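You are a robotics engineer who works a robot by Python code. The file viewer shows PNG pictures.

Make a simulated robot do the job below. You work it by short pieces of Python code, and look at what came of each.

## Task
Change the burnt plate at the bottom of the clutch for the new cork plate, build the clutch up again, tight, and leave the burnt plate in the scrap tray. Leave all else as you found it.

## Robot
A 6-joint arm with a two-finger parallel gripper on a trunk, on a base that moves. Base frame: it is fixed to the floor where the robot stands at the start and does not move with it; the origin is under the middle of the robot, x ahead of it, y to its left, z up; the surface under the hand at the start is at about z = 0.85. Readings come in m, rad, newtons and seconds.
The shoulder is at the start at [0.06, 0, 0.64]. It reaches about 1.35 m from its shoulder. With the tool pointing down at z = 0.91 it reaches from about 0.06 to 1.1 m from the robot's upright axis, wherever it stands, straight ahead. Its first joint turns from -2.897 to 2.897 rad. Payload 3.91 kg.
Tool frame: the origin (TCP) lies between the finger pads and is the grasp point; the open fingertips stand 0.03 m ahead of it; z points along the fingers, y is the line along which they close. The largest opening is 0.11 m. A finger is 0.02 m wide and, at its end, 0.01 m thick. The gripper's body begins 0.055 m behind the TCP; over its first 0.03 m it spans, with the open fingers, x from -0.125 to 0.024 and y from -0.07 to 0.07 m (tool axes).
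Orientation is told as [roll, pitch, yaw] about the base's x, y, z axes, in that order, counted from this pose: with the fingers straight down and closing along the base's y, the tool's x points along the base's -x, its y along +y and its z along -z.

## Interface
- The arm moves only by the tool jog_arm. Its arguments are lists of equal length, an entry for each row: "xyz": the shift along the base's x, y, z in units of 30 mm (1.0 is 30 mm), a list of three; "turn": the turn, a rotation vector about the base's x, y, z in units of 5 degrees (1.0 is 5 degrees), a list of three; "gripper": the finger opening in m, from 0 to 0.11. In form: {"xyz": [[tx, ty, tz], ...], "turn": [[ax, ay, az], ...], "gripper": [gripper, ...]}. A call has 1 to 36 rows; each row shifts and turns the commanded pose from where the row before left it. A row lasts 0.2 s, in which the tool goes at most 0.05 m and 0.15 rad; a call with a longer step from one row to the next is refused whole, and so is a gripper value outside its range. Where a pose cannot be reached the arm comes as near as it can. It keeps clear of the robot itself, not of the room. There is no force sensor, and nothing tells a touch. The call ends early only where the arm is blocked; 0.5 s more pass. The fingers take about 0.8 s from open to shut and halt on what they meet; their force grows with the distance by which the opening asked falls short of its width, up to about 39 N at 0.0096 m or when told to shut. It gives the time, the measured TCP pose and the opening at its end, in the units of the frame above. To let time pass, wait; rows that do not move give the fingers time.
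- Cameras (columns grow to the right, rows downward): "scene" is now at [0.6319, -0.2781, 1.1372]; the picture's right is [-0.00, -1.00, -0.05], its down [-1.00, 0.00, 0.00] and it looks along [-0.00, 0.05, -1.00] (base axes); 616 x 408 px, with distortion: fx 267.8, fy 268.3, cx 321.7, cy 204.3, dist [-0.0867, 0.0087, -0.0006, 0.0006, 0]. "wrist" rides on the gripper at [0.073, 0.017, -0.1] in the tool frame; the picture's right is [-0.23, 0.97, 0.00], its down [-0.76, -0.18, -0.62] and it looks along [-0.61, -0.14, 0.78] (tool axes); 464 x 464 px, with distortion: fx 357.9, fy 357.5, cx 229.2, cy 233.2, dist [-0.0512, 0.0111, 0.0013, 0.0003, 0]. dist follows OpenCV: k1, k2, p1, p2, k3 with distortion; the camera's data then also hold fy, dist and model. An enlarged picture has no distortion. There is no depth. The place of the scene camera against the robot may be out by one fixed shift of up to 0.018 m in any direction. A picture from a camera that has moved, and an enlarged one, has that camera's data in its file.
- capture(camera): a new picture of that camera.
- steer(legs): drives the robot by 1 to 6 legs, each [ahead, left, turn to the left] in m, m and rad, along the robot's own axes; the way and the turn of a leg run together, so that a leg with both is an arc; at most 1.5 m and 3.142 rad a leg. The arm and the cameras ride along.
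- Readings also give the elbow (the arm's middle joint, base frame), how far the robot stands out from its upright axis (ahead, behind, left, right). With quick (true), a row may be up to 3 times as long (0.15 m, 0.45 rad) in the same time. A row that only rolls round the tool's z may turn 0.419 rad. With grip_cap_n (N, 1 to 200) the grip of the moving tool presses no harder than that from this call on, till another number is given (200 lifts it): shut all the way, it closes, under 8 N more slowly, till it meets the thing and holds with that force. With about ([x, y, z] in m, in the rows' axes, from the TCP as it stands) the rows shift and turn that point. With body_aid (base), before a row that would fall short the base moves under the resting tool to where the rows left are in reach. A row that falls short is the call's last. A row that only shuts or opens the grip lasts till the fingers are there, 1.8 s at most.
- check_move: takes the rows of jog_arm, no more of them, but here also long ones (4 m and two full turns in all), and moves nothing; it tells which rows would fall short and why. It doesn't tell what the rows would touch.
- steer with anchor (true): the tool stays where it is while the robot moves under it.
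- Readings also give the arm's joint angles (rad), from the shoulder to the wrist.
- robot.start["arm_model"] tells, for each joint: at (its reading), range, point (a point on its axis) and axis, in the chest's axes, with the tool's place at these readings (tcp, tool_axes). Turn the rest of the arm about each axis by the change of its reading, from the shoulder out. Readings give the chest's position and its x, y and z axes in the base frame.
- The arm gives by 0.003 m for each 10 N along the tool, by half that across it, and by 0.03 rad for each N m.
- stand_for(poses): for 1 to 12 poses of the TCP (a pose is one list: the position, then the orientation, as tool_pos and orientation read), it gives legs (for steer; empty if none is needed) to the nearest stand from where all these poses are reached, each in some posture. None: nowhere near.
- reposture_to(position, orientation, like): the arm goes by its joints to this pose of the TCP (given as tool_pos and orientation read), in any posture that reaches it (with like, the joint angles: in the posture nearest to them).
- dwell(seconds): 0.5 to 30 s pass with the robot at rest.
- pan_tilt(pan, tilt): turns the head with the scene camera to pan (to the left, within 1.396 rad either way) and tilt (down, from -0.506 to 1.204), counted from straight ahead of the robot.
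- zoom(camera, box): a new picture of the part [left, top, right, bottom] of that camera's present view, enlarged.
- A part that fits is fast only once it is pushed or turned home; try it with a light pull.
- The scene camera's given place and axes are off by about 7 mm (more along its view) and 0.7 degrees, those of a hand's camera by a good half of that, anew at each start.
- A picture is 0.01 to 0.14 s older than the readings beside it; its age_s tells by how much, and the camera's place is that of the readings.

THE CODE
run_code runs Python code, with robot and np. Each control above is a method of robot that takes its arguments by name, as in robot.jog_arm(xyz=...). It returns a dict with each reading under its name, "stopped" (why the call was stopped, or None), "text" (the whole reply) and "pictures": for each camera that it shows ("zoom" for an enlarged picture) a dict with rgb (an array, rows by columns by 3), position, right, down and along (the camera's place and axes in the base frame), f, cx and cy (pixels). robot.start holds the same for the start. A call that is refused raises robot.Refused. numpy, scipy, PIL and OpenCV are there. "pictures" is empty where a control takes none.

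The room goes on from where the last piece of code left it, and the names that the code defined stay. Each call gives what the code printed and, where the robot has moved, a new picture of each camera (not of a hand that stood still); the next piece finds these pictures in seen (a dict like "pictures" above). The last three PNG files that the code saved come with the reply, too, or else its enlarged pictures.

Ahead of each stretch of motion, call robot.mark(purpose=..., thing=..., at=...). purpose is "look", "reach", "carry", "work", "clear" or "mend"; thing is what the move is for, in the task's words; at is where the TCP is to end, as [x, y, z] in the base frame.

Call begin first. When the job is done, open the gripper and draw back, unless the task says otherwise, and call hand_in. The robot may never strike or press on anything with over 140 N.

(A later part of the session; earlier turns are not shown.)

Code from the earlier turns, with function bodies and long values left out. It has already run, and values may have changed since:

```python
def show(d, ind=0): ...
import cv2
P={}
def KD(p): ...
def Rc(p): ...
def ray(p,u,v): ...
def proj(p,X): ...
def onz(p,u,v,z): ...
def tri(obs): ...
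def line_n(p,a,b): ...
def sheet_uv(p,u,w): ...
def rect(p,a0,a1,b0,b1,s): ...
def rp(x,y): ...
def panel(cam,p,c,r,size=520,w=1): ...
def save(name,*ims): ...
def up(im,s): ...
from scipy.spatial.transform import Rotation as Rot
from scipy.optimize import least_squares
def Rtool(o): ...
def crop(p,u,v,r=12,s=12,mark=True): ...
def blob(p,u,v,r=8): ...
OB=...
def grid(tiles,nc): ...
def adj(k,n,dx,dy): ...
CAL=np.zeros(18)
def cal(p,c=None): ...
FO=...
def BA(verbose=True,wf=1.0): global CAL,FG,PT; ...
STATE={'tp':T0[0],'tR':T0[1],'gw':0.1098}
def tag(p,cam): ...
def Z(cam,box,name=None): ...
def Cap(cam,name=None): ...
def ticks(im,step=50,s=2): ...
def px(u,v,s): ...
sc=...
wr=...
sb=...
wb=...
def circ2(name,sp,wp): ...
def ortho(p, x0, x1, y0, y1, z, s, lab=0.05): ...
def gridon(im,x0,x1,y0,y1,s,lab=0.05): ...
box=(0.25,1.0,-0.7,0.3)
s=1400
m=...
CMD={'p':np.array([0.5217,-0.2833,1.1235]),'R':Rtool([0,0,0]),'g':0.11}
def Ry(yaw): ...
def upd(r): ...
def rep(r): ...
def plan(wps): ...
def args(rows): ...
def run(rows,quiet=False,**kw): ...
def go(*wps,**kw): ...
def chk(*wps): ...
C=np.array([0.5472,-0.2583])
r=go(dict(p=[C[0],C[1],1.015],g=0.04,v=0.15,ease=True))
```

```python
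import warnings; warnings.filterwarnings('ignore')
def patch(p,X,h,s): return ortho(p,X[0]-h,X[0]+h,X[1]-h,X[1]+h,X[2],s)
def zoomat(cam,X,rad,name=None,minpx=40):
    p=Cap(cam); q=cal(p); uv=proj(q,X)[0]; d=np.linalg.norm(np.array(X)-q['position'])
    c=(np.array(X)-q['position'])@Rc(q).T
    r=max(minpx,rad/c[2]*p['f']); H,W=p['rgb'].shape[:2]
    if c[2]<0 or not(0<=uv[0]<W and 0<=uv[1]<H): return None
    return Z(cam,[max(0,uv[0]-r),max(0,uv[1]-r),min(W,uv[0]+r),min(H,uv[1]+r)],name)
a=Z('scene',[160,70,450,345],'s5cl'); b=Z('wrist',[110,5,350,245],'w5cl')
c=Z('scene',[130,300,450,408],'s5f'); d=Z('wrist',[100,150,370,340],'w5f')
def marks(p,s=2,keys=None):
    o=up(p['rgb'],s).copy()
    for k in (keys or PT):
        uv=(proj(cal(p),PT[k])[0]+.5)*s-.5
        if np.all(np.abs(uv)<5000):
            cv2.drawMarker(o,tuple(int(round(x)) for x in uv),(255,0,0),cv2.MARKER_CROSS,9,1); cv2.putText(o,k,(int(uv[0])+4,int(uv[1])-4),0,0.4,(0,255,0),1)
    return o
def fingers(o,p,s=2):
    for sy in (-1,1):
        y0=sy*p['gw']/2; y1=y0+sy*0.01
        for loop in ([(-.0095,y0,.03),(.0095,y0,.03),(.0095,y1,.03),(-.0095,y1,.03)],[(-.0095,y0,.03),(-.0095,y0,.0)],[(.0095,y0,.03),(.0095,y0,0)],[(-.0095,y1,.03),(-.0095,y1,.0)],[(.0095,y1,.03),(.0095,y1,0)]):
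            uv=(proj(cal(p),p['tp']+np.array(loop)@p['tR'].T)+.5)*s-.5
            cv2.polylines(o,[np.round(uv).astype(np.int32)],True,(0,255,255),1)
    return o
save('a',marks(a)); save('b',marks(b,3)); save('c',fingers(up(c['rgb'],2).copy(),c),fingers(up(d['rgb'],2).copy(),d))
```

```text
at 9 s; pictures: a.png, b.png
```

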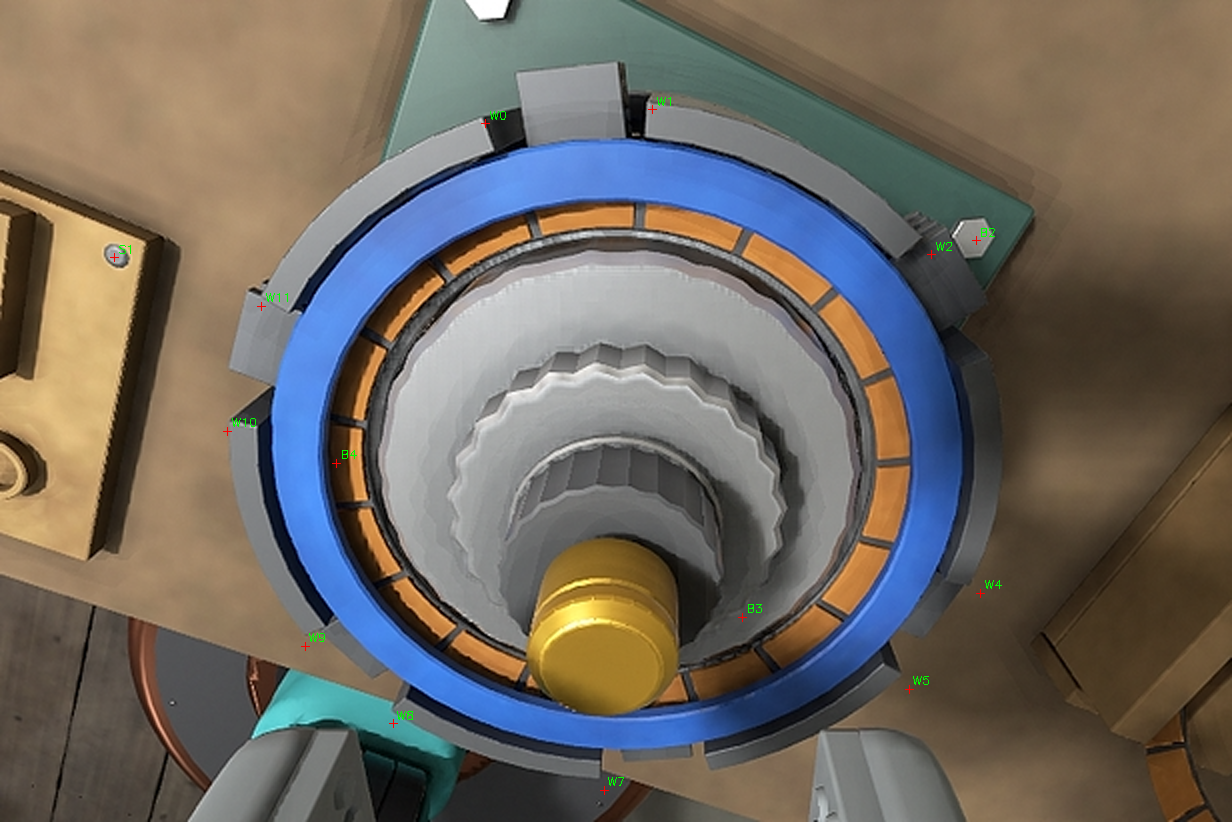

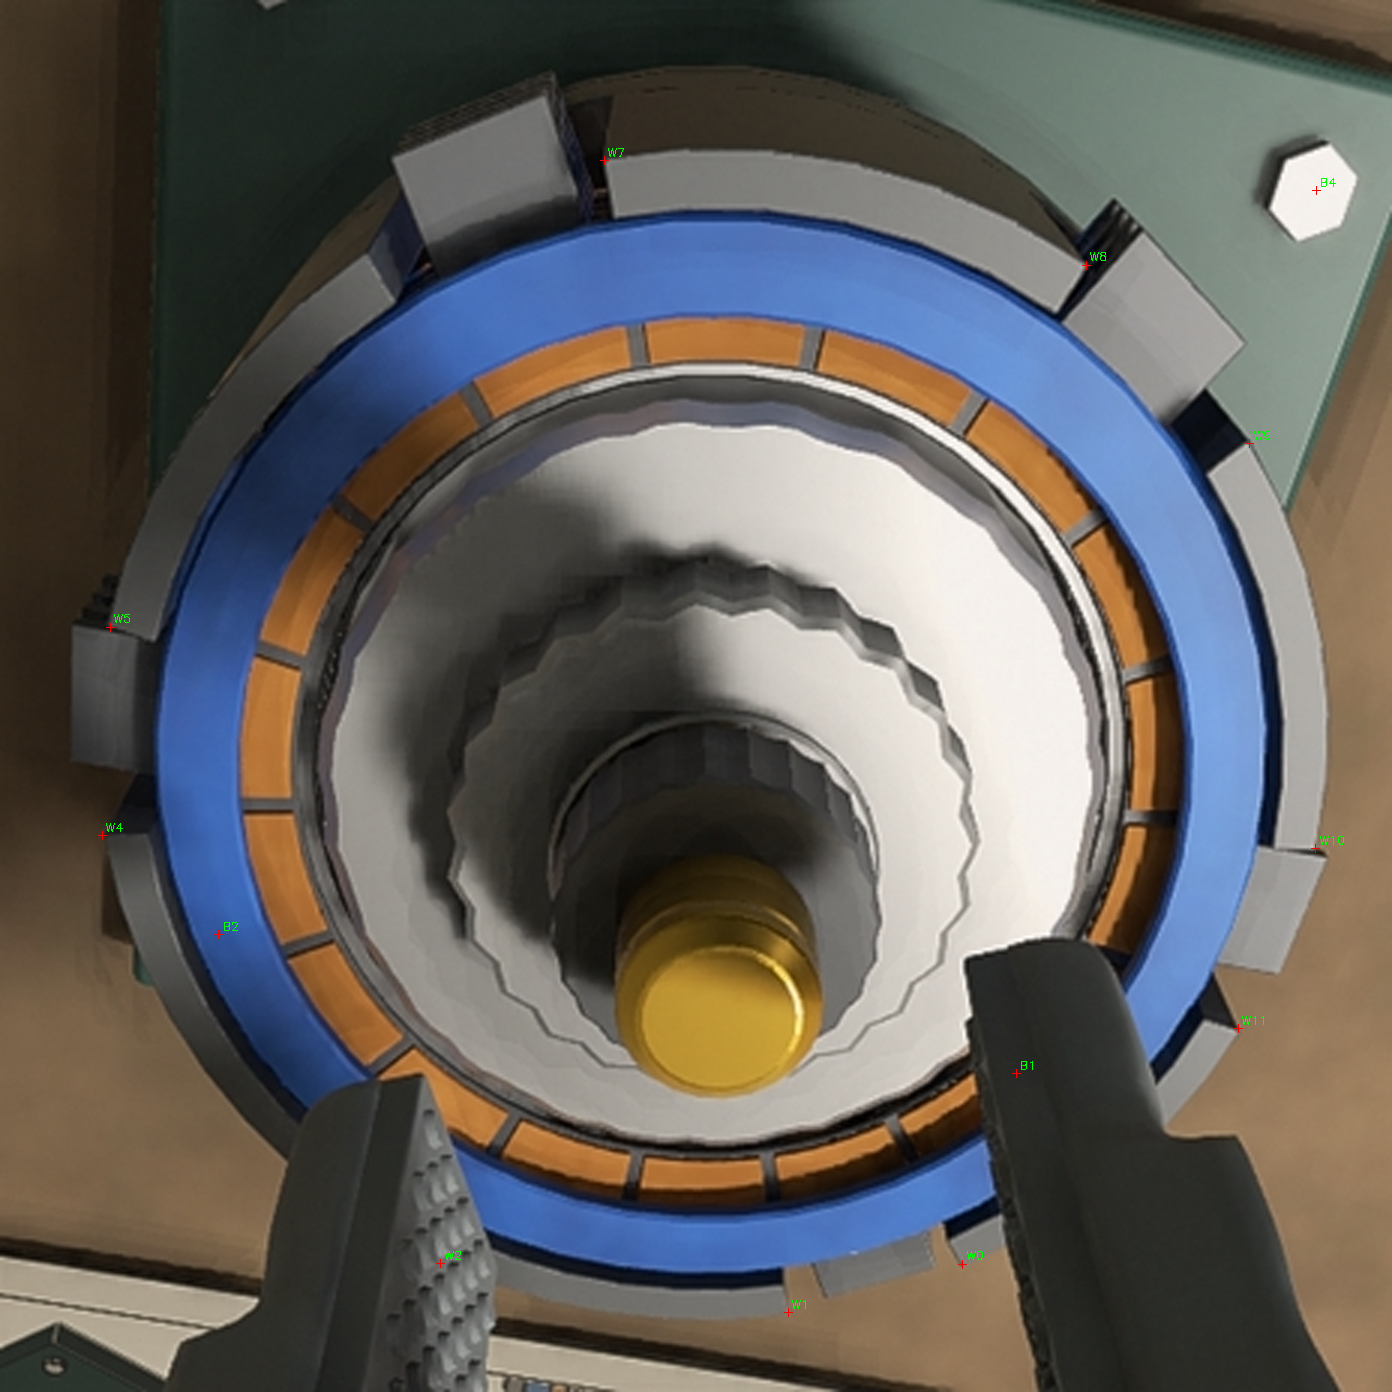

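```python
def addobs(n,s,d):
    for k,uv in d.items(): OB.setdefault(k,{})[n]=px(*uv,s)
addobs('s5cl',2,dict(W0=(482,118),W1=(650,106),W4=(964,584),W5=(900,676),W7=(601,777),W8=(394,708),W9=(310,634),W10=(229,419),B2=(973,237),S1=(117,255)))
addobs('w5cl',3,dict(W0=(962,1263),W1=(788,1311),W4=(105,836),W5=(112,628),W7=(606,160),W8=(1086,265),W9=(1250,444),W10=(1315,849),W11=(1238,1027),B4=(1314,191)))
OB['B1']['s5']=blob(P['s5'],260,64); del OB['W2']
addobs('s5cl',2,dict(T0=(516,73),T1=(619,62),T10=(230,370),T8=(372,678)))
addobs('w5cl',3,dict(T0=(934,1266),T1=(826,1298),T10=(1327,855),T8=(1141,232),T6=(392,159),T7=(547,95)))
addobs('s4cl2',2,dict(T0=sc[0],T1=sc[1],T10=sc[10],T8=sc[8],T6=sc[6],T7=sc[7])); addobs('w0cl',3,dict(T0=wr[0],T1=wr[1],T10=wr[10],T8=wr[8],T6=wr[6],T7=wr[7]))
FO+=[('s5cl',px(358,729,2),(-1,1)),('s5cl',px(818,731,2),(-1,-1)),('w5cl',px(421,1075,3),(1,-1)),('w5cl',px(964,958,3),(1,1))]
BA()
def circ(name,views,x0=[0.547,-0.258,0.93,0.04]):
    def res(x):
        out=[]
        for n,s,pts in views:
            p=cal(P[n])
            for q in pts:
                X=onz(p,*px(*q,s),x[2]); out.append(np.hypot(X[0]-x[0],X[1]-x[1])-x[3])
        return np.array(out)
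    s=least_squares(res,x0,x_scale=0.001); print(name,s.x,np.abs(s.fun).max().round(4)); return s.x
circ('cap top',[('s5cl',2,[(545,663),(605,622),(664,663),(603,706)]),('w5cl',3,[(640,1020),(722,952),(803,1015),(720,1090)])])
circ('blue in',[('s5cl',2,[(322,440),(620,197),(916,440),(640,708)]),('w5cl',3,[(240,760),(720,316),(1185,760),(700,1216)])])
circ('blue out',[('s5cl',2,[(272,440),(620,139),(964,440),(640,748)]),('w5cl',3,[(160,760),(720,221),(1265,730),(700,1274)])])
circ('hub big',[('s5cl',2,[(386,470),(620,265),(854,470)]),('w5cl',3,[(331,780),(720,423),(1093,760),(700,1138)])])
circ('nut top',[('s5cl',2,[(503,570),(615,486),(719,580)]),('w5cl',3,[(552,920),(720,783),(880,930)])])
save('c',fingers(up(c['rgb'],2).copy(),c),fingers(up(d['rgb'],2).copy(),d))
```

```text
rms 0.8819727925287412
[[-0.0022 -0.008  -0.009 ]
 [-0.0035  0.0017  0.0039]
 [ 0.0006  0.0041 -0.0143]
 [-0.0085  0.0124 -0.0041]
 [ 0.0008 -0.0023  0.0033]
 [-0.0002 -0.0033 -0.0039]]
[[0.0002 0.0007 0.0009]
 [0.001  0.0009 0.0012]
 [0.0007 0.0006 0.0004]
 [0.0009 0.0007 0.0005]
 [0.0057 0.0058 0.0059]
 [0.0057 0.0058 0.0059]]
[0.0094 0.0008 0.03  ]
B1 [ 0.6247 -0.229   0.8664] [0.0003 0.0003 0.0017] {'s0': [0.1, 0.2], 's1': [-0.2, 0.0], 's3': [-0.1, -0.1], 's4': [0.2, -0.2], 's5': [0.1, 0.0]}
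B2 [ 0.5771 -0.3341  0.8656] [0.0003 0.0003 0.0013] {'s0': [0.1, 0.0], 'w0': [0.3, 0.5], 's2': [0.3, -0.1], 's4': [0.3, 0.2], 's5cl': [-0.4, 0.1]}
B3 [ 0.4716 -0.2864  0.8653] [0.0004 0.0004 0.0016] {'w0': [0.2, 0.0], 's2': [0.2, 0.1]}
B4 [ 0.5192 -0.1812  0.8644] [0.0003 0.0003 0.0014] {'w0': [0.2, -0.2], 's3': [0.2, -0.0], 'w5cl': [-0.0, 0.2]}
S1 [ 0.5698 -0.1349  0.8576] [0.0003 0.0005 0.0012] {'s0': [0.4, 0.2], 's3': [0.0, 0.0], 's4': [0.3, 0.2], 'w0': [1.0, 0.3], 's5cl': [-0.0, -0.1]}
R1 [ 0.5163 -0.0909  0.865 ] [0.0007 0.0013 0.0022] {'s0': [0.0, 0.1], 's3': [0.0, -0.1], 's4': [-0.0, 0.0]}
R2 [ 0.5325 -0.0549  0.8646] [0.0006 0.0016 0.0023] {'s0': [0.1, -0.4], 's3': [-0.1, 0.4], 's4': [-0.1, -0.0]}
R4 [0.5653 0.0185 0.8637] [0.0005 0.0024 0.0025] {'s0': [0.1, 0.2], 's3': [0.0, -0.2], 's4': [-0.1, 0.0]}
BL [ 0.7322 -0.1698  0.8553] [0.0007 0.0005 0.0017] {'s0': [0.1, -0.1], 's1': [0.1, -0.0], 'w0': [0.2, 0.1], 's3': [0.0, 0.2]}
BR [ 0.552  -0.548   0.8561] [0.0004 0.0012 0.0017] {'s0': [-0.0, -0.0], 'w0': [-0.4, 0.3], 's2': [-0.2, -0.0], 's4': [-0.2, -0.0]}
W0 [ 0.6053 -0.2414  0.9336] [0.0003 0.0002 0.0011] {'s4cl2': [-0.6, -0.0], 'w0cl': [0.0, 0.8], 's5cl': [0.3, 0.0], 'w5cl': [0.6, -0.2]}
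W1 [ 0.607  -0.2626  0.9343] [0.0003 0.0002 0.0011] {'s4cl2': [0.3, 0.6], 'w0cl': [-1.2, 0.9], 's5cl': [-0.4, -0.1], 'w5cl': [-0.5, 0.0]}
W4 [ 0.5332 -0.3155  0.9336] [0.0003 0.0003 0.001 ] {'s4cl2': [-2.9, 0.2], 'w0cl': [-0.7, -0.0], 's5cl': [2.1, -0.1], 'w5cl': [1.8, -0.9]}
W5 [ 0.5141 -0.3066  0.9345] [0.0003 0.0002 0.001 ] {'s4cl2': [-0.5, -0.6], 'w0cl': [-0.6, -0.2], 's5cl': [0.5, 0.1], 'w5cl': [0.9, -0.5]}
W7 [ 0.4883 -0.2532  0.9338] [0.0003 0.0002 0.001 ] {'s4cl2': [-0.5, -0.4], 'w0cl': [-1.1, -1.2], 's5cl': [-0.1, 0.1], 'w5cl': [-0.2, 0.4]}
W8 [ 0.505  -0.2162  0.9332] [0.0003 0.0002 0.001 ] {'s4cl2': [0.3, -1.1], 'w0cl': [-0.0, -1.0], 's5cl': [-0.2, 0.2], 'w5cl': [-0.3, 0.1]}
W9 [ 0.5223 -0.2041  0.9336] [0.0003 0.0002 0.001 ] {'s4cl2': [0.7, -0.3], 'w0cl': [-0.5, -0.5], 's5cl': [-1.1, -0.0], 'w5cl': [-1.3, -0.2]}
W10 [ 0.5626 -0.1997  0.9334] [0.0002 0.0002 0.001 ] {'s4cl2': [-0.3, -0.9], 'w0cl': [0.4, 0.3], 's5cl': [0.2, 0.2], 'w5cl': [0.2, -0.3]}
W11 [ 0.5814 -0.2086  0.9334] [0.0003 0.0003 0.0012] {'s4cl2': [-0.1, -0.0], 'w0cl': [0.0, 0.2], 'w5cl': [-0.2, -0.1]}
T0 [ 0.6106 -0.2448  0.9263] [0.0003 0.0002 0.0011] {'s5cl': [0.2, -0.0], 'w5cl': [0.6, -0.3], 's4cl2': [-0.6, 0.1], 'w0cl': [-0.8, 0.9]}
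T1 [ 0.612  -0.2585  0.9264] [0.0003 0.0002 0.0012] {'s5cl': [-0.1, 0.2], 'w5cl': [-0.1, -0.7], 's4cl2': [-0.2, -0.7], 'w0cl': [-1.3, 1.3]}
T10 [ 0.5677 -0.197   0.926 ] [0.0002 0.0002 0.0011] {'s5cl': [-0.1, -0.1], 'w5cl': [-0.1, -0.0], 's4cl2': [0.4, 0.3], 'w0cl': [0.6, 0.3]}
T8 [ 0.5053 -0.2101  0.9261] [0.0003 0.0002 0.001 ] {'s5cl': [0.7, 0.1], 'w5cl': [0.8, 0.3], 's4cl2': [-0.4, -0.1], 'w0cl': [0.7, -0.3]}
T6 [ 0.4851 -0.2709  0.9271] [0.0003 0.0002 0.0012] {'w5cl': [0.3, 0.4], 's4cl2': [-0.1, 0.1], 'w0cl': [-1.1, -0.9]}
T7 [ 0.4837 -0.2571  0.9269] [0.0003 0.0002 0.0012] {'w5cl': [0.1, 0.5], 's4cl2': [-0.1, 0.0], 'w0cl': [-0.4, -1.3]}
[-5.0724  3.6753 -4.9814  5.9936 -1.5316  4.124  -2.3963  0.0154  1.2968  2.4439  0.5601 -1.6113 -1.7667  2.3848 -0.5256  1.933  -2.8771 -4.4533 -5.4937
 -5.5029  5.6411 -6.8537  3.4616 -5.3862]
cap top [ 0.5482 -0.2579  0.9686  0.0067] 0.0005
blue in [ 0.5485 -0.2579  0.93    0.0472] 0.0006
blue out [ 0.5482 -0.2579  0.9318  0.0545] 0.0002
hub big [ 0.5477 -0.2578  0.9296  0.0379] 0.0002
nut top [ 0.5481 -0.2579  0.9529  0.0147] 0.0004
at 9 s; pictures: none, as the robot has not moved
```

```python
C=np.array([0.5481,-0.2579])
robot.mark(purpose='reach', thing='cap', at=[C[0],C[1],0.988])
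r=go(dict(p=[C[0]+0.0004,C[1]-0.0008,0.9885],g=0.032,v=0.08,ease=True),dict(g=0.0))
robot.mark(purpose='work', thing='cap', at=[C[0],C[1],0.992])
r=go(dict(d=[0,0,0.004],n=3))
a=Z('scene',[200,200,400,408]); b=Z('wrist',[160,110,310,260]); save('a',a['rgb'],b['rgb'])
```

```text
t 10.1 pos [ 0.5494 -0.2586  0.9871] ori [0.006, -0.002, 0.002] gw 0.0163 err mm [ 0.9  0.1 -1.4] rot [ 0.006 -0.002  0.002] q7 -0.49 stopped None
t 11.1 pos [ 0.5477 -0.2589  0.993 ] ori [0.006, -0.004, 0.002] gw 0.0163 err mm [-0.8 -0.2  0.5] rot [ 0.006 -0.004  0.002] q7 -0.492 stopped None
at 11 s; pictures: scene, wrist, a.png
```

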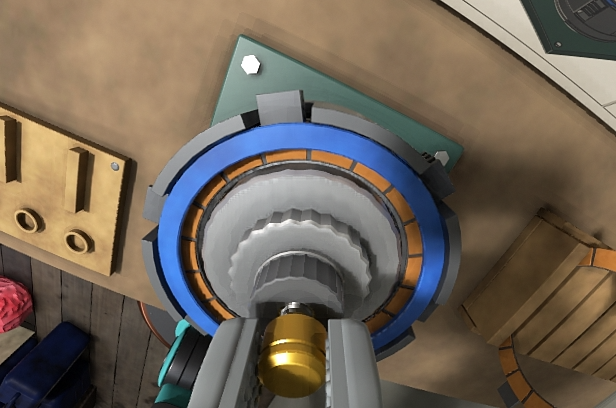

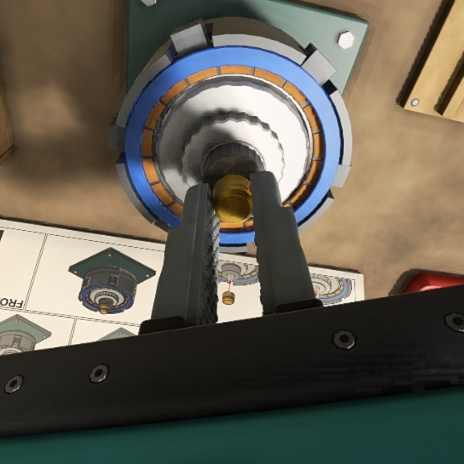

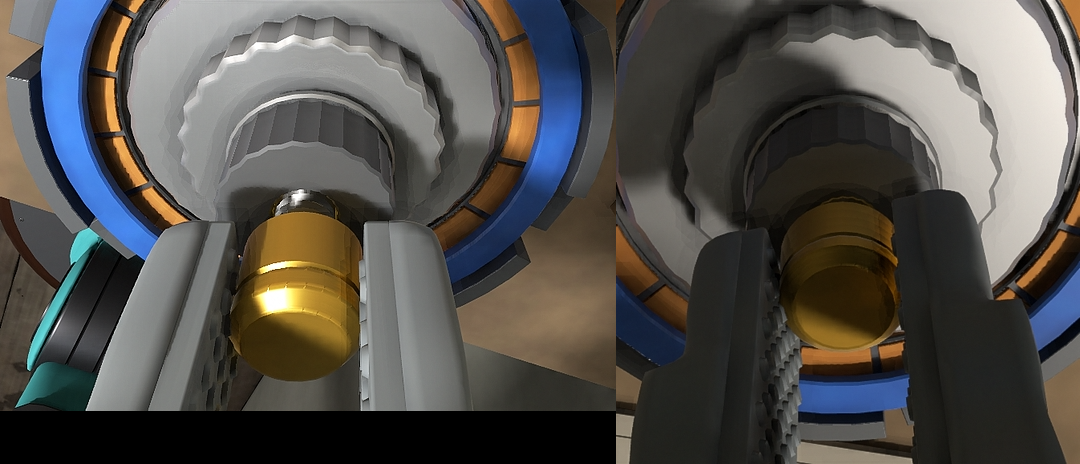

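```python
CAPG=dict(p=np.array([0.5494,-0.2586,0.9871]))
CAP_AT=np.array([0.620,0.040])
robot.mark(purpose='carry', thing='cap', at=[0.620,0.040,0.889])
r=go(dict(p=[C[0],C[1],1.02],v=0.1),dict(p=[0.56,-0.21,1.035],dyaw=-0.3),dict(p=[0.605,-0.02,0.99],dyaw=-0.8),dict(p=[0.620,0.040,0.92],dyaw=-0.4,v=0.15),dict(p=[0.620,0.040,0.897],v=0.05))
s6=Cap('scene','s6'); w6=Cap('wrist','w6')
a=Z('scene',[200,200,400,408]); b=Z('wrist',[160,110,310,260]); save('a',a['rgb'],b['rgb']); save('b',marks(s6,1),marks(w6,1))
```

```text
t 15.7 pos [0.6192 0.041  0.8994] ori [-0.005, -0.002, -1.5] gw 0.0163 err mm [-0.8  1.   2.4] rot [-0.002  0.005 -0.   ] q7 1.573 stopped None
at 16 s; pictures: scene, wrist, a.png, b.png
```

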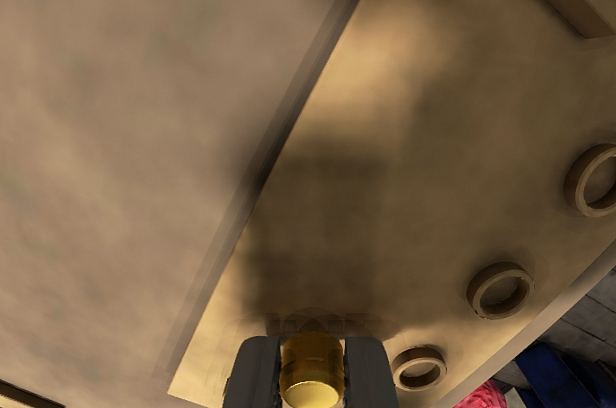

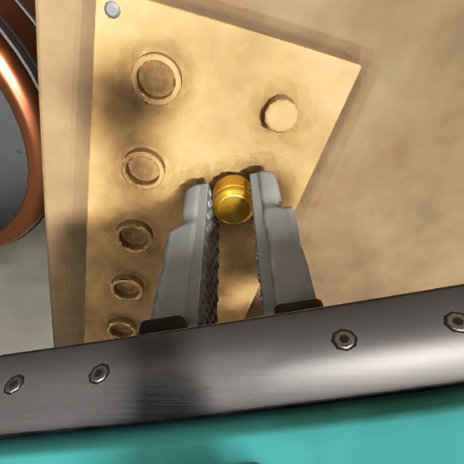

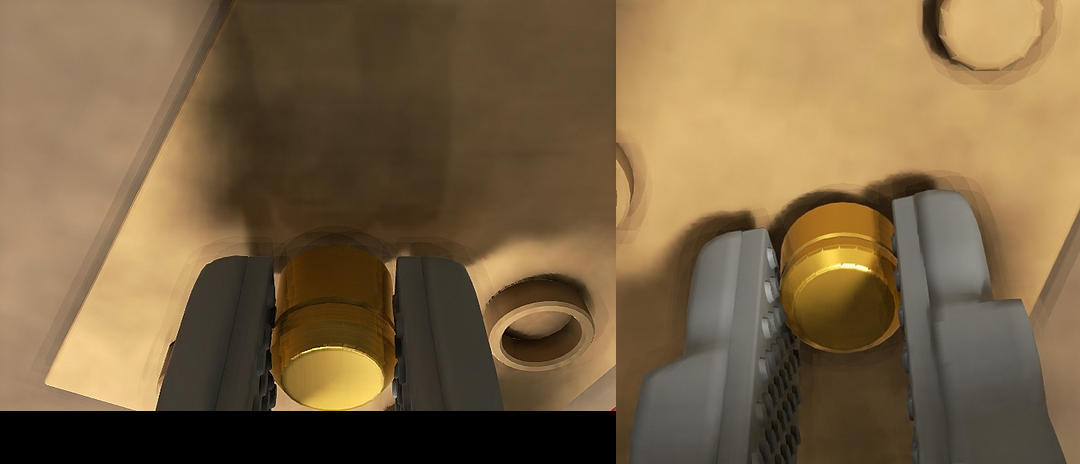

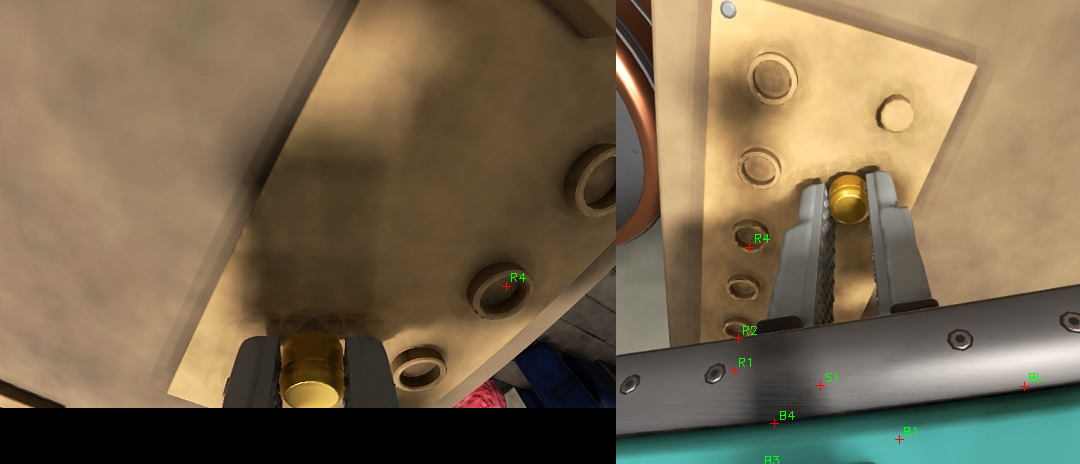

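```python
addobs('s6',1,dict(R4=(503,292),R5=(420,370),K1=(168.5,392)))
addobs('w6',1,dict(R4=(134.5,236),R5=(143,167.5),R3=(126.5,287.5),K1=(361.5,65),R6=(156,77),S2=(112.5,9)))
addobs('s0',1,dict(K1=(36.3,162.5),R5=(51.5,238),R3=(101.5,268),R6=(28.5,224),S2=(17,232)))
addobs('s3',1,dict(K1=(329.5,172.5),R5=(341,231.5),R3=(380.5,260),R6=(324,219),S2=(316,224)))
def showobs(names=None,keys=None,r=10,s=8):
    tiles=[]
    for k in (keys or OB):
        for n in OB[k]:
            if names is None or n in names:
                t=crop(P[n],*OB[k][n],r=r,s=s); cv2.putText(t,k+' '+n,(2,14),0,0.5,(0,255,0),1); tiles.append(t)
    return grid(tiles,7)
save('a',showobs(keys=['R3','R4','R5','R6','K1','S2'],r=32,s=3))
print(robot.dwell(seconds=0.5)['text'])
```

```text
clock: 16.2
tool_pos: [0.6191, 0.041, 0.8995]
orientation: [-0.005, -0.002, -1.5]
gripper_width: 0.0163
joint angles: [-0.073, -0.037, 0.0, 1.927, -0.002, 1.251, 1.573]
elbow: [0.0835, 0.0011, 1.2347]
robot x, y, heading: [0.0017, 0.0015, -0.005]
stands out: [0.677, 0.305, 0.305, 0.305]
chest position: [0.0624, 0.0011, 0.6393]
chest axes: [[1.0, 0.0, -0.0028], [0.0, 1.0, -0.0001], [0.0028, 0.0001, 1.0]]
head pan, tilt: [0.002, 0.401]
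at 16 s; pictures: scene, wrist, a.png
```

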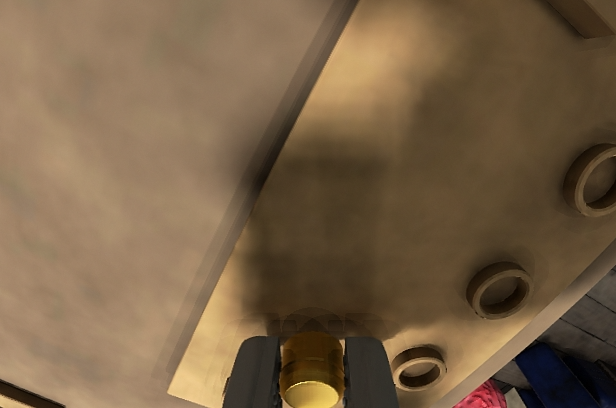

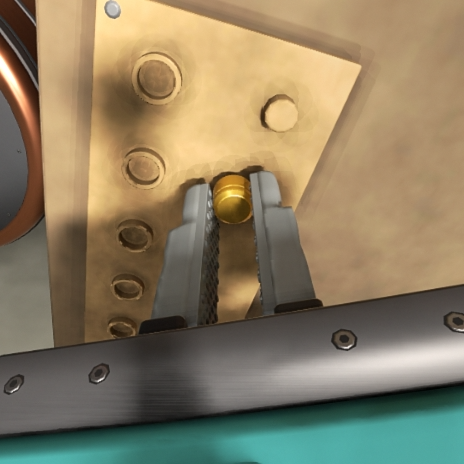

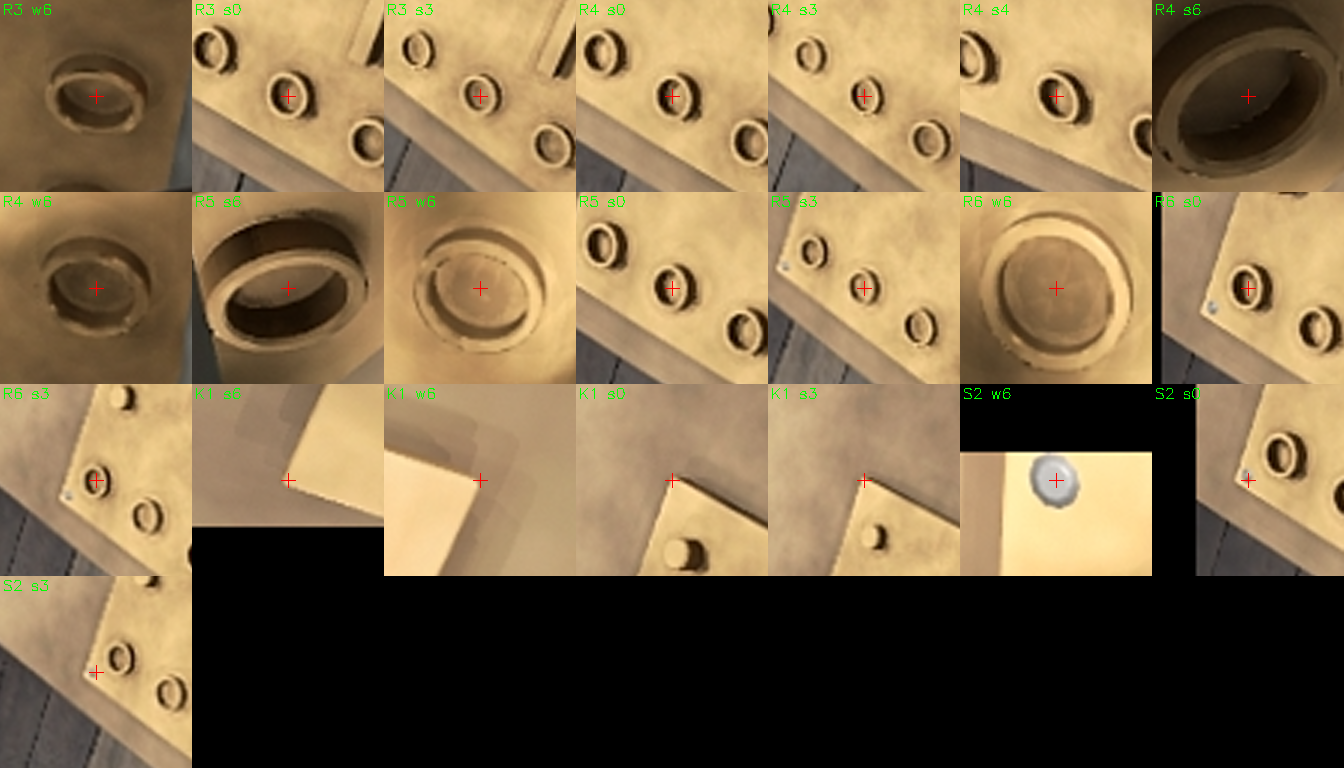

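```python
def adj(k,n,dx,dy,s=3): OB[k][n]=(OB[k][n][0]+dx/s,OB[k][n][1]+dy/s)
adj('R3','w6',0,4); adj('R4','s6',4,5); adj('R4','w6',-1,4); adj('R5','s6',-1,11); adj('R5','w6',-1,6); adj('R6','w6',0,6); adj('K1','s6',-1,5); adj('K1','w6',-1,-1); adj('S2','w6',-2,0); adj('S2','s0',-4,-4); adj('S2','s3',-5,2); adj('K1','s0',-1,0); adj('K1','s3',-1,0)
ST={}
def skey(p): return tuple(np.round(p['tp']/0.002).astype(int))
def stn(p):
    for k,v in STN.items():
        if np.linalg.norm(v[0]-p['tp'])<0.0006 and np.abs(v[1]-p['tR']).max()<0.004: return k
    k=len(STN); STN[k]=(p['tp'].copy(),p['tR'].copy()); return k
STN={}
def cal(p,c=None,st=None):
    c=CAL if c is None else c; st=ST if st is None else st
    R=Rc(p); q=dict(p)
    if p['cam']=='w': t,rv=c[0:3],c[3:6]; pos=np.array(p['position'])+R.T@t
    else: t,rv=c[6:9],c[9:12]; pos=np.array(p['position'])+R.T@t+p['tR']@c[12:15]+c[15:18]
    R2=Rot.from_rotvec(rv).as_matrix().T@R
    if 'st' not in p: p['st']=stn(p)
    e=st.get(p['st'])
    q['tp'],q['tR']=p['tp'],p['tR']
    if e is not None:
        E=Rot.from_rotvec(e[3:]).as_matrix(); pos=p['tp']+e[:3]+E@(pos-p['tp']); R2=R2@E.T; q['tp']=p['tp']+e[:3]; q['tR']=E@p['tR']
    q['position']=pos; q['right'],q['down'],q['along']=R2; return q
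def BA(verbose=True,wf=1.0,showk=None):
    global CAL,PT,FG,ST
    keys=[k for k in OB if len(OB[k])>1]
    X0=np.array([tri([(cal(P[n]),*uv) for n,uv in OB[k].items()])[0] for k in keys])
    names=sorted(set(n for k in keys for n in OB[k])|set(f[0] for f in FO))
    for n in names: cal(P[n])
    sts=sorted(set(P[n]['st'] for n in names)); ns=len(sts)
    sig=np.array([.004]*3+[.005]*3+[.004,.004,.007]+[.008]*3+[.008]*3+[.008]*3)
    by={n:([i for i,k in enumerate(keys) if n in OB[k]],np.array([OB[k][n] for k in keys if n in OB[k]],float)) for n in names}
    def res(x):
        c=x[:18]; fg=x[18:21]; S=x[21:21+6*ns].reshape(-1,6); X=x[21+6*ns:].reshape(-1,3)
        out=[c/sig,(fg-[0.0095,0,0.03])/[0.001,0.001,0.001],(S/([.0006]*3+[.0015]*3)).ravel()]
        st=dict(zip(sts,S)); Cc={n:cal(P[n],c,st) for n in names}
        for n in names:
            idx,uv=by[n]
            if idx: out.append(((proj(Cc[n],X[idx])-uv)/max(0.5,0.0013*P[n]['f'])).ravel())
        for n,uv,s in FO:
            p=Cc[n]; Xf=p['tp']+p['tR']@np.array([fg[0]*s[0],(p.get('gw',0.1098)/2+fg[1])*s[1],fg[2]])
            out.append(wf*(proj(p,Xf)[0]-uv)/4)
        return np.concatenate(out)
    s=least_squares(res,np.r_[CAL,[0.0095,0,0.03],np.array([ST.get(k,np.zeros(6)) for k in sts]).ravel(),X0.ravel()],x_scale=0.001,loss='soft_l1',f_scale=2,max_nfev=30)
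    CAL=s.x[:18]; FG=s.x[18:21]; ST=dict(zip(sts,s.x[21:21+6*ns].reshape(-1,6))); PT=dict(zip(keys,s.x[21+6*ns:].reshape(-1,3)))
    sd=np.sqrt(np.diag(np.linalg.inv(s.jac.T@s.jac)))
    if verbose:
        print('rms',np.sqrt(np.mean(s.fun**2))); print(CAL.reshape(-1,3)); print(FG); print(np.array(list(ST.values())))
        for i,k in enumerate(keys):
            if showk is None or k in showk: print(k,PT[k],sd[21+6*ns+3*i:24+6*ns+3*i],{n:np.round(proj(cal(P[n]),PT[k])[0]-uv,1).tolist() for n,uv in OB[k].items()})
        print(s.fun[-2*len(FO):]*4)
BA()
```

```text
rms 0.7240906218292434
[[-0.0022 -0.0077 -0.011 ]
 [-0.0038  0.0018  0.0047]
 [ 0.0003  0.0035 -0.0131]
 [-0.0082  0.0112 -0.0041]
 [ 0.0022 -0.0017  0.0025]
 [ 0.0021 -0.0045 -0.0028]]
[0.0095 0.0015 0.0301]
[[-0.0002  0.0001  0.0008  0.0006 -0.0007 -0.0005]
 [ 0.0004  0.0004 -0.0003  0.0008  0.0005 -0.0001]
 [-0.0002 -0.0005 -0.0004 -0.0001 -0.0001  0.0004]]
B1 [ 0.6261 -0.228   0.865 ] [0.0005 0.0006 0.002 ] {'s0': [0.1, 0.3], 's1': [-0.1, -0.1], 's3': [-0.1, -0.1], 's4': [0.1, -0.1], 's5': [0.0, -0.0]}
B2 [ 0.5779 -0.3345  0.8637] [0.0006 0.0007 0.0016] {'s0': [0.2, 0.1], 'w0': [0.3, 0.5], 's2': [0.2, 0.0], 's4': [0.4, 0.2], 's5cl': [-0.3, -0.0]}
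B3 [ 0.4712 -0.2861  0.8631] [0.0008 0.0007 0.0019] {'w0': [0.2, 0.0], 's2': [0.2, 0.1]}
B4 [ 0.5193 -0.1796  0.8627] [0.0006 0.0007 0.0018] {'w0': [0.2, -0.3], 's3': [0.2, -0.0], 'w5cl': [-0.0, 0.3]}
S1 [ 0.5707 -0.1328  0.8561] [0.0005 0.0009 0.0016] {'s0': [0.5, 0.2], 's3': [0.1, 0.1], 's4': [0.3, 0.3], 'w0': [1.0, 0.3], 's5cl': [-0.0, -0.2]}
R1 [ 0.5165 -0.0882  0.8634] [0.001  0.0017 0.0027] {'s0': [0.0, 0.0], 's3': [0.1, -0.2], 's4': [-0.0, 0.1]}
R2 [ 0.533  -0.0517  0.8631] [0.0009 0.002  0.0028] {'s0': [0.1, -0.4], 's3': [-0.0, 0.4], 's4': [-0.1, 0.1]}
R4 [0.5661 0.0225 0.8624] [0.0006 0.0007 0.0012] {'s0': [0.2, 0.2], 's3': [0.1, -0.1], 's4': [-0.0, 0.2], 's6': [-0.3, 0.1], 'w6': [-0.3, 0.4]}
BL [ 0.7348 -0.1682  0.8542] [0.001  0.0009 0.0021] {'s0': [0.1, -0.0], 's1': [0.1, -0.1], 'w0': [0.3, 0.2], 's3': [0.1, 0.3]}
BR [ 0.5524 -0.5511  0.8534] [0.0008 0.0018 0.0021] {'s0': [-0.1, 0.0], 'w0': [-0.3, 0.2], 's2': [-0.2, 0.0], 's4': [-0.1, -0.1]}
W0 [ 0.6065 -0.2407  0.9328] [0.0005 0.0005 0.0013] {'s4cl2': [-0.6, -0.1], 'w0cl': [0.0, 0.8], 's5cl': [0.3, 0.1], 'w5cl': [0.5, -0.3]}
W1 [ 0.6082 -0.2622  0.9335] [0.0005 0.0005 0.0013] {'s4cl2': [0.4, 0.5], 'w0cl': [-1.1, 0.9], 's5cl': [-0.4, -0.1], 'w5cl': [-0.5, -0.0]}
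W4 [ 0.5335 -0.3157  0.9326] [0.0005 0.0006 0.0013] {'s4cl2': [-2.6, 0.2], 'w0cl': [-0.7, 0.1], 's5cl': [2.2, -0.1], 'w5cl': [1.9, -1.1]}
W5 [ 0.5141 -0.3066  0.9335] [0.0005 0.0005 0.0012] {'s4cl2': [-0.3, -0.5], 'w0cl': [-0.6, -0.0], 's5cl': [0.4, 0.2], 'w5cl': [1.1, -0.6]}
W7 [ 0.4881 -0.2525  0.9328] [0.0006 0.0005 0.0012] {'s4cl2': [-0.4, -0.3], 'w0cl': [-1.2, -1.1], 's5cl': [-0.2, 0.0], 'w5cl': [-0.2, 0.4]}
W8 [ 0.505  -0.2151  0.9324] [0.0005 0.0005 0.0012] {'s4cl2': [0.3, -0.9], 'w0cl': [-0.1, -1.0], 's5cl': [-0.3, 0.2], 'w5cl': [-0.4, 0.1]}
W9 [ 0.5225 -0.2028  0.9328] [0.0005 0.0006 0.0012] {'s4cl2': [0.7, -0.1], 'w0cl': [-0.5, -0.5], 's5cl': [-1.2, -0.1], 'w5cl': [-1.4, -0.2]}
W10 [ 0.5633 -0.1985  0.9326] [0.0005 0.0006 0.0012] {'s4cl2': [-0.3, -0.9], 'w0cl': [0.4, 0.3], 's5cl': [0.2, 0.2], 'w5cl': [0.0, -0.3]}
W11 [ 0.5823 -0.2075  0.9326] [0.0005 0.0006 0.0014] {'s4cl2': [-0.2, -0.0], 'w0cl': [0.1, 0.2], 'w5cl': [-0.3, -0.2]}
T0 [ 0.6118 -0.2441  0.9254] [0.0005 0.0005 0.0014] {'s5cl': [0.2, -0.0], 'w5cl': [0.5, -0.3], 's4cl2': [-0.6, 0.1], 'w0cl': [-0.8, 0.9]}
T1 [ 0.6132 -0.258   0.9255] [0.0005 0.0005 0.0014] {'s5cl': [-0.1, 0.2], 'w5cl': [-0.1, -0.7], 's4cl2': [-0.2, -0.8], 'w0cl': [-1.2, 1.3]}
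T10 [ 0.5684 -0.1957  0.9251] [0.0005 0.0006 0.0013] {'s5cl': [-0.2, -0.1], 'w5cl': [-0.2, -0.1], 's4cl2': [0.5, 0.4], 'w0cl': [0.6, 0.3]}
T8 [ 0.5052 -0.2089  0.9252] [0.0005 0.0005 0.0012] {'s5cl': [0.7, 0.1], 'w5cl': [0.7, 0.3], 's4cl2': [-0.4, 0.1], 'w0cl': [0.6, -0.3]}
T6 [ 0.4848 -0.2704  0.9259] [0.0006 0.0005 0.0014] {'w5cl': [0.5, 0.4], 's4cl2': [0.0, 0.2], 'w0cl': [-1.1, -0.8]}
T7 [ 0.4834 -0.2565  0.9257] [0.0006 0.0005 0.0014] {'w5cl': [0.2, 0.5], 's4cl2': [0.0, 0.1], 'w0cl': [-0.4, -1.2]}
R5 [0.5825 0.0591 0.8622] [0.0006 0.0008 0.0012] {'s6': [0.2, -0.3], 'w6': [0.2, -0.1], 's0': [-0.8, -0.1], 's3': [-0.7, -0.1]}
K1 [0.6761 0.0871 0.8582] [0.0007 0.0008 0.0012] {'s6': [0.1, 0.1], 'w6': [0.2, 0.0], 's0': [0.1, 0.1], 's3': [0.1, 0.2]}
R3 [ 0.5489 -0.0141  0.8617] [0.0006 0.0007 0.0013] {'w6': [-0.1, 0.0], 's0': [0.1, -0.0], 's3': [-0.0, -0.2]}
R6 [0.599  0.0951 0.8619] [0.0006 0.0008 0.0013] {'w6': [0.1, -0.0], 's0': [-0.1, -0.1], 's3': [0.1, 0.7]}
S2 [0.5899 0.1199 0.8599] [0.0006 0.0009 0.0014] {'w6': [-0.2, 0.0], 's0': [-0.0, -0.3], 's3': [0.3, -0.5]}
[-4.9442  3.2057 -4.9308  5.2725 -1.9951  3.1071 -2.7743 -1.2896  2.0149  2.8054  1.0142 -1.7048 -1.88    3.3914 -0.4253  2.6375 -5.163  -4.1175 -3.2581
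 -5.0461  3.7619 -6.8018  5.1174 -6.2415]
at 16 s; pictures: none, as the robot has not moved
```

```python
r=go(dict(d=[0,0,-0.008],n=3))
a=Z('scene',[200,200,400,408]); b=Z('wrist',[160,110,310,260]); save('a',a['rgb'],b['rgb'])
```

```text
t 17.1 pos [0.6202 0.0393 0.8924] ori [-0.005, -0.002, -1.5] gw 0.0163 err mm [ 0.2 -0.7  3.4] rot [-0.002  0.005 -0.   ] q7 1.571 stopped None
at 17 s; pictures: scene, wrist, a.png
```

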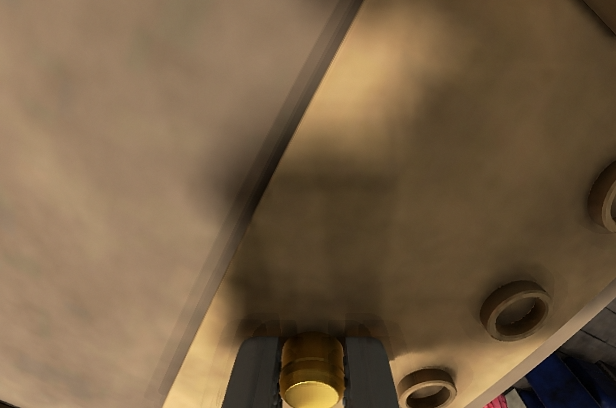

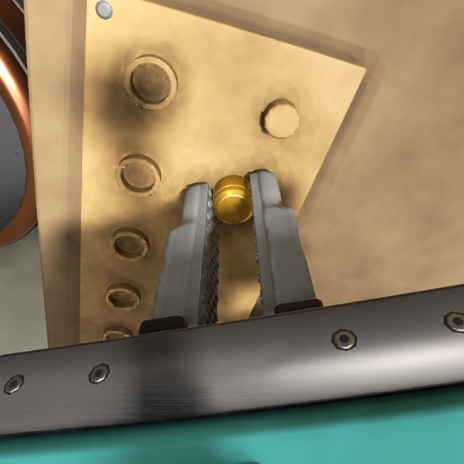

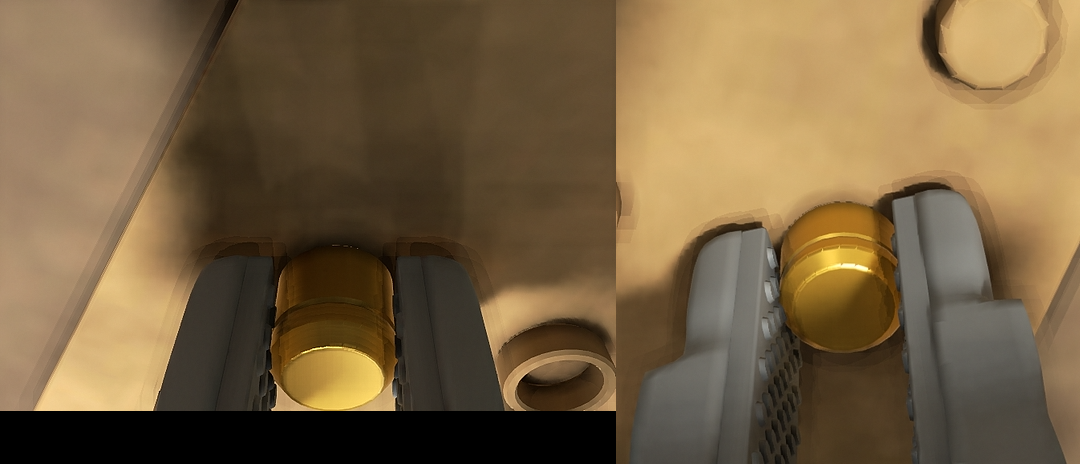

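```python
r=go(dict(d=[0,0,-0.0025],n=2))
CAPP=dict(p=STATE['tp'].copy(),cmd=CMD['p'].copy(),yaw=-1.5)
robot.mark(purpose='clear', thing='cap', at=[0.620,0.040,0.93])
rows=plan([dict(g=0.045,n=2),dict(d=[0,0,0.04],v=0.12)])
r=run(rows)
w7=Cap('wrist','w7'); s7=Cap('scene','s7')
robot.mark(purpose='reach', thing='nut', at=[C[0],C[1],0.975])
r=go(dict(p=[0.605,-0.02,0.99],dyaw=-0.4),dict(p=[0.556,-0.225,1.03],dyaw=-1.0),dict(p=[C[0],C[1],1.015],dyaw=-0.45,v=0.08))
s8=Cap('scene','s8'); w8=Cap('wrist','w8')
a=Z('scene',[160,70,450,345],'s8cl'); b=Z('wrist',[110,5,350,245],'w8cl')
save('a',marks(a)); save('b',marks(b,3)); save('c',s7['rgb'],w7['rgb'])
```

```text
t 17.5 pos [0.6201 0.0393 0.8923] ori [0.0, -0.001, -1.501] gw 0.0163 err mm [ 0.1 -0.7  5.8] rot [-0.001 -0.    -0.001] q7 1.571 stopped None
t 19.1 pos [0.6189 0.0409 0.9274] ori [-0.001, -0.001, -1.501] gw 0.0456 err mm [-1.1  0.9  0.9] rot [-0.001  0.001 -0.001] q7 1.573 stopped None
t 23.1 pos [ 0.5474 -0.2555  1.019 ] ori [-0.003, -0.002, 2.933] gw 0.0456 err mm [-0.7  2.4  4. ] rot [ 0.003  0.001 -0.   ] q7 2.864 stopped None
at 23 s; pictures: scene, wrist, a.png, b.png, c.png
```

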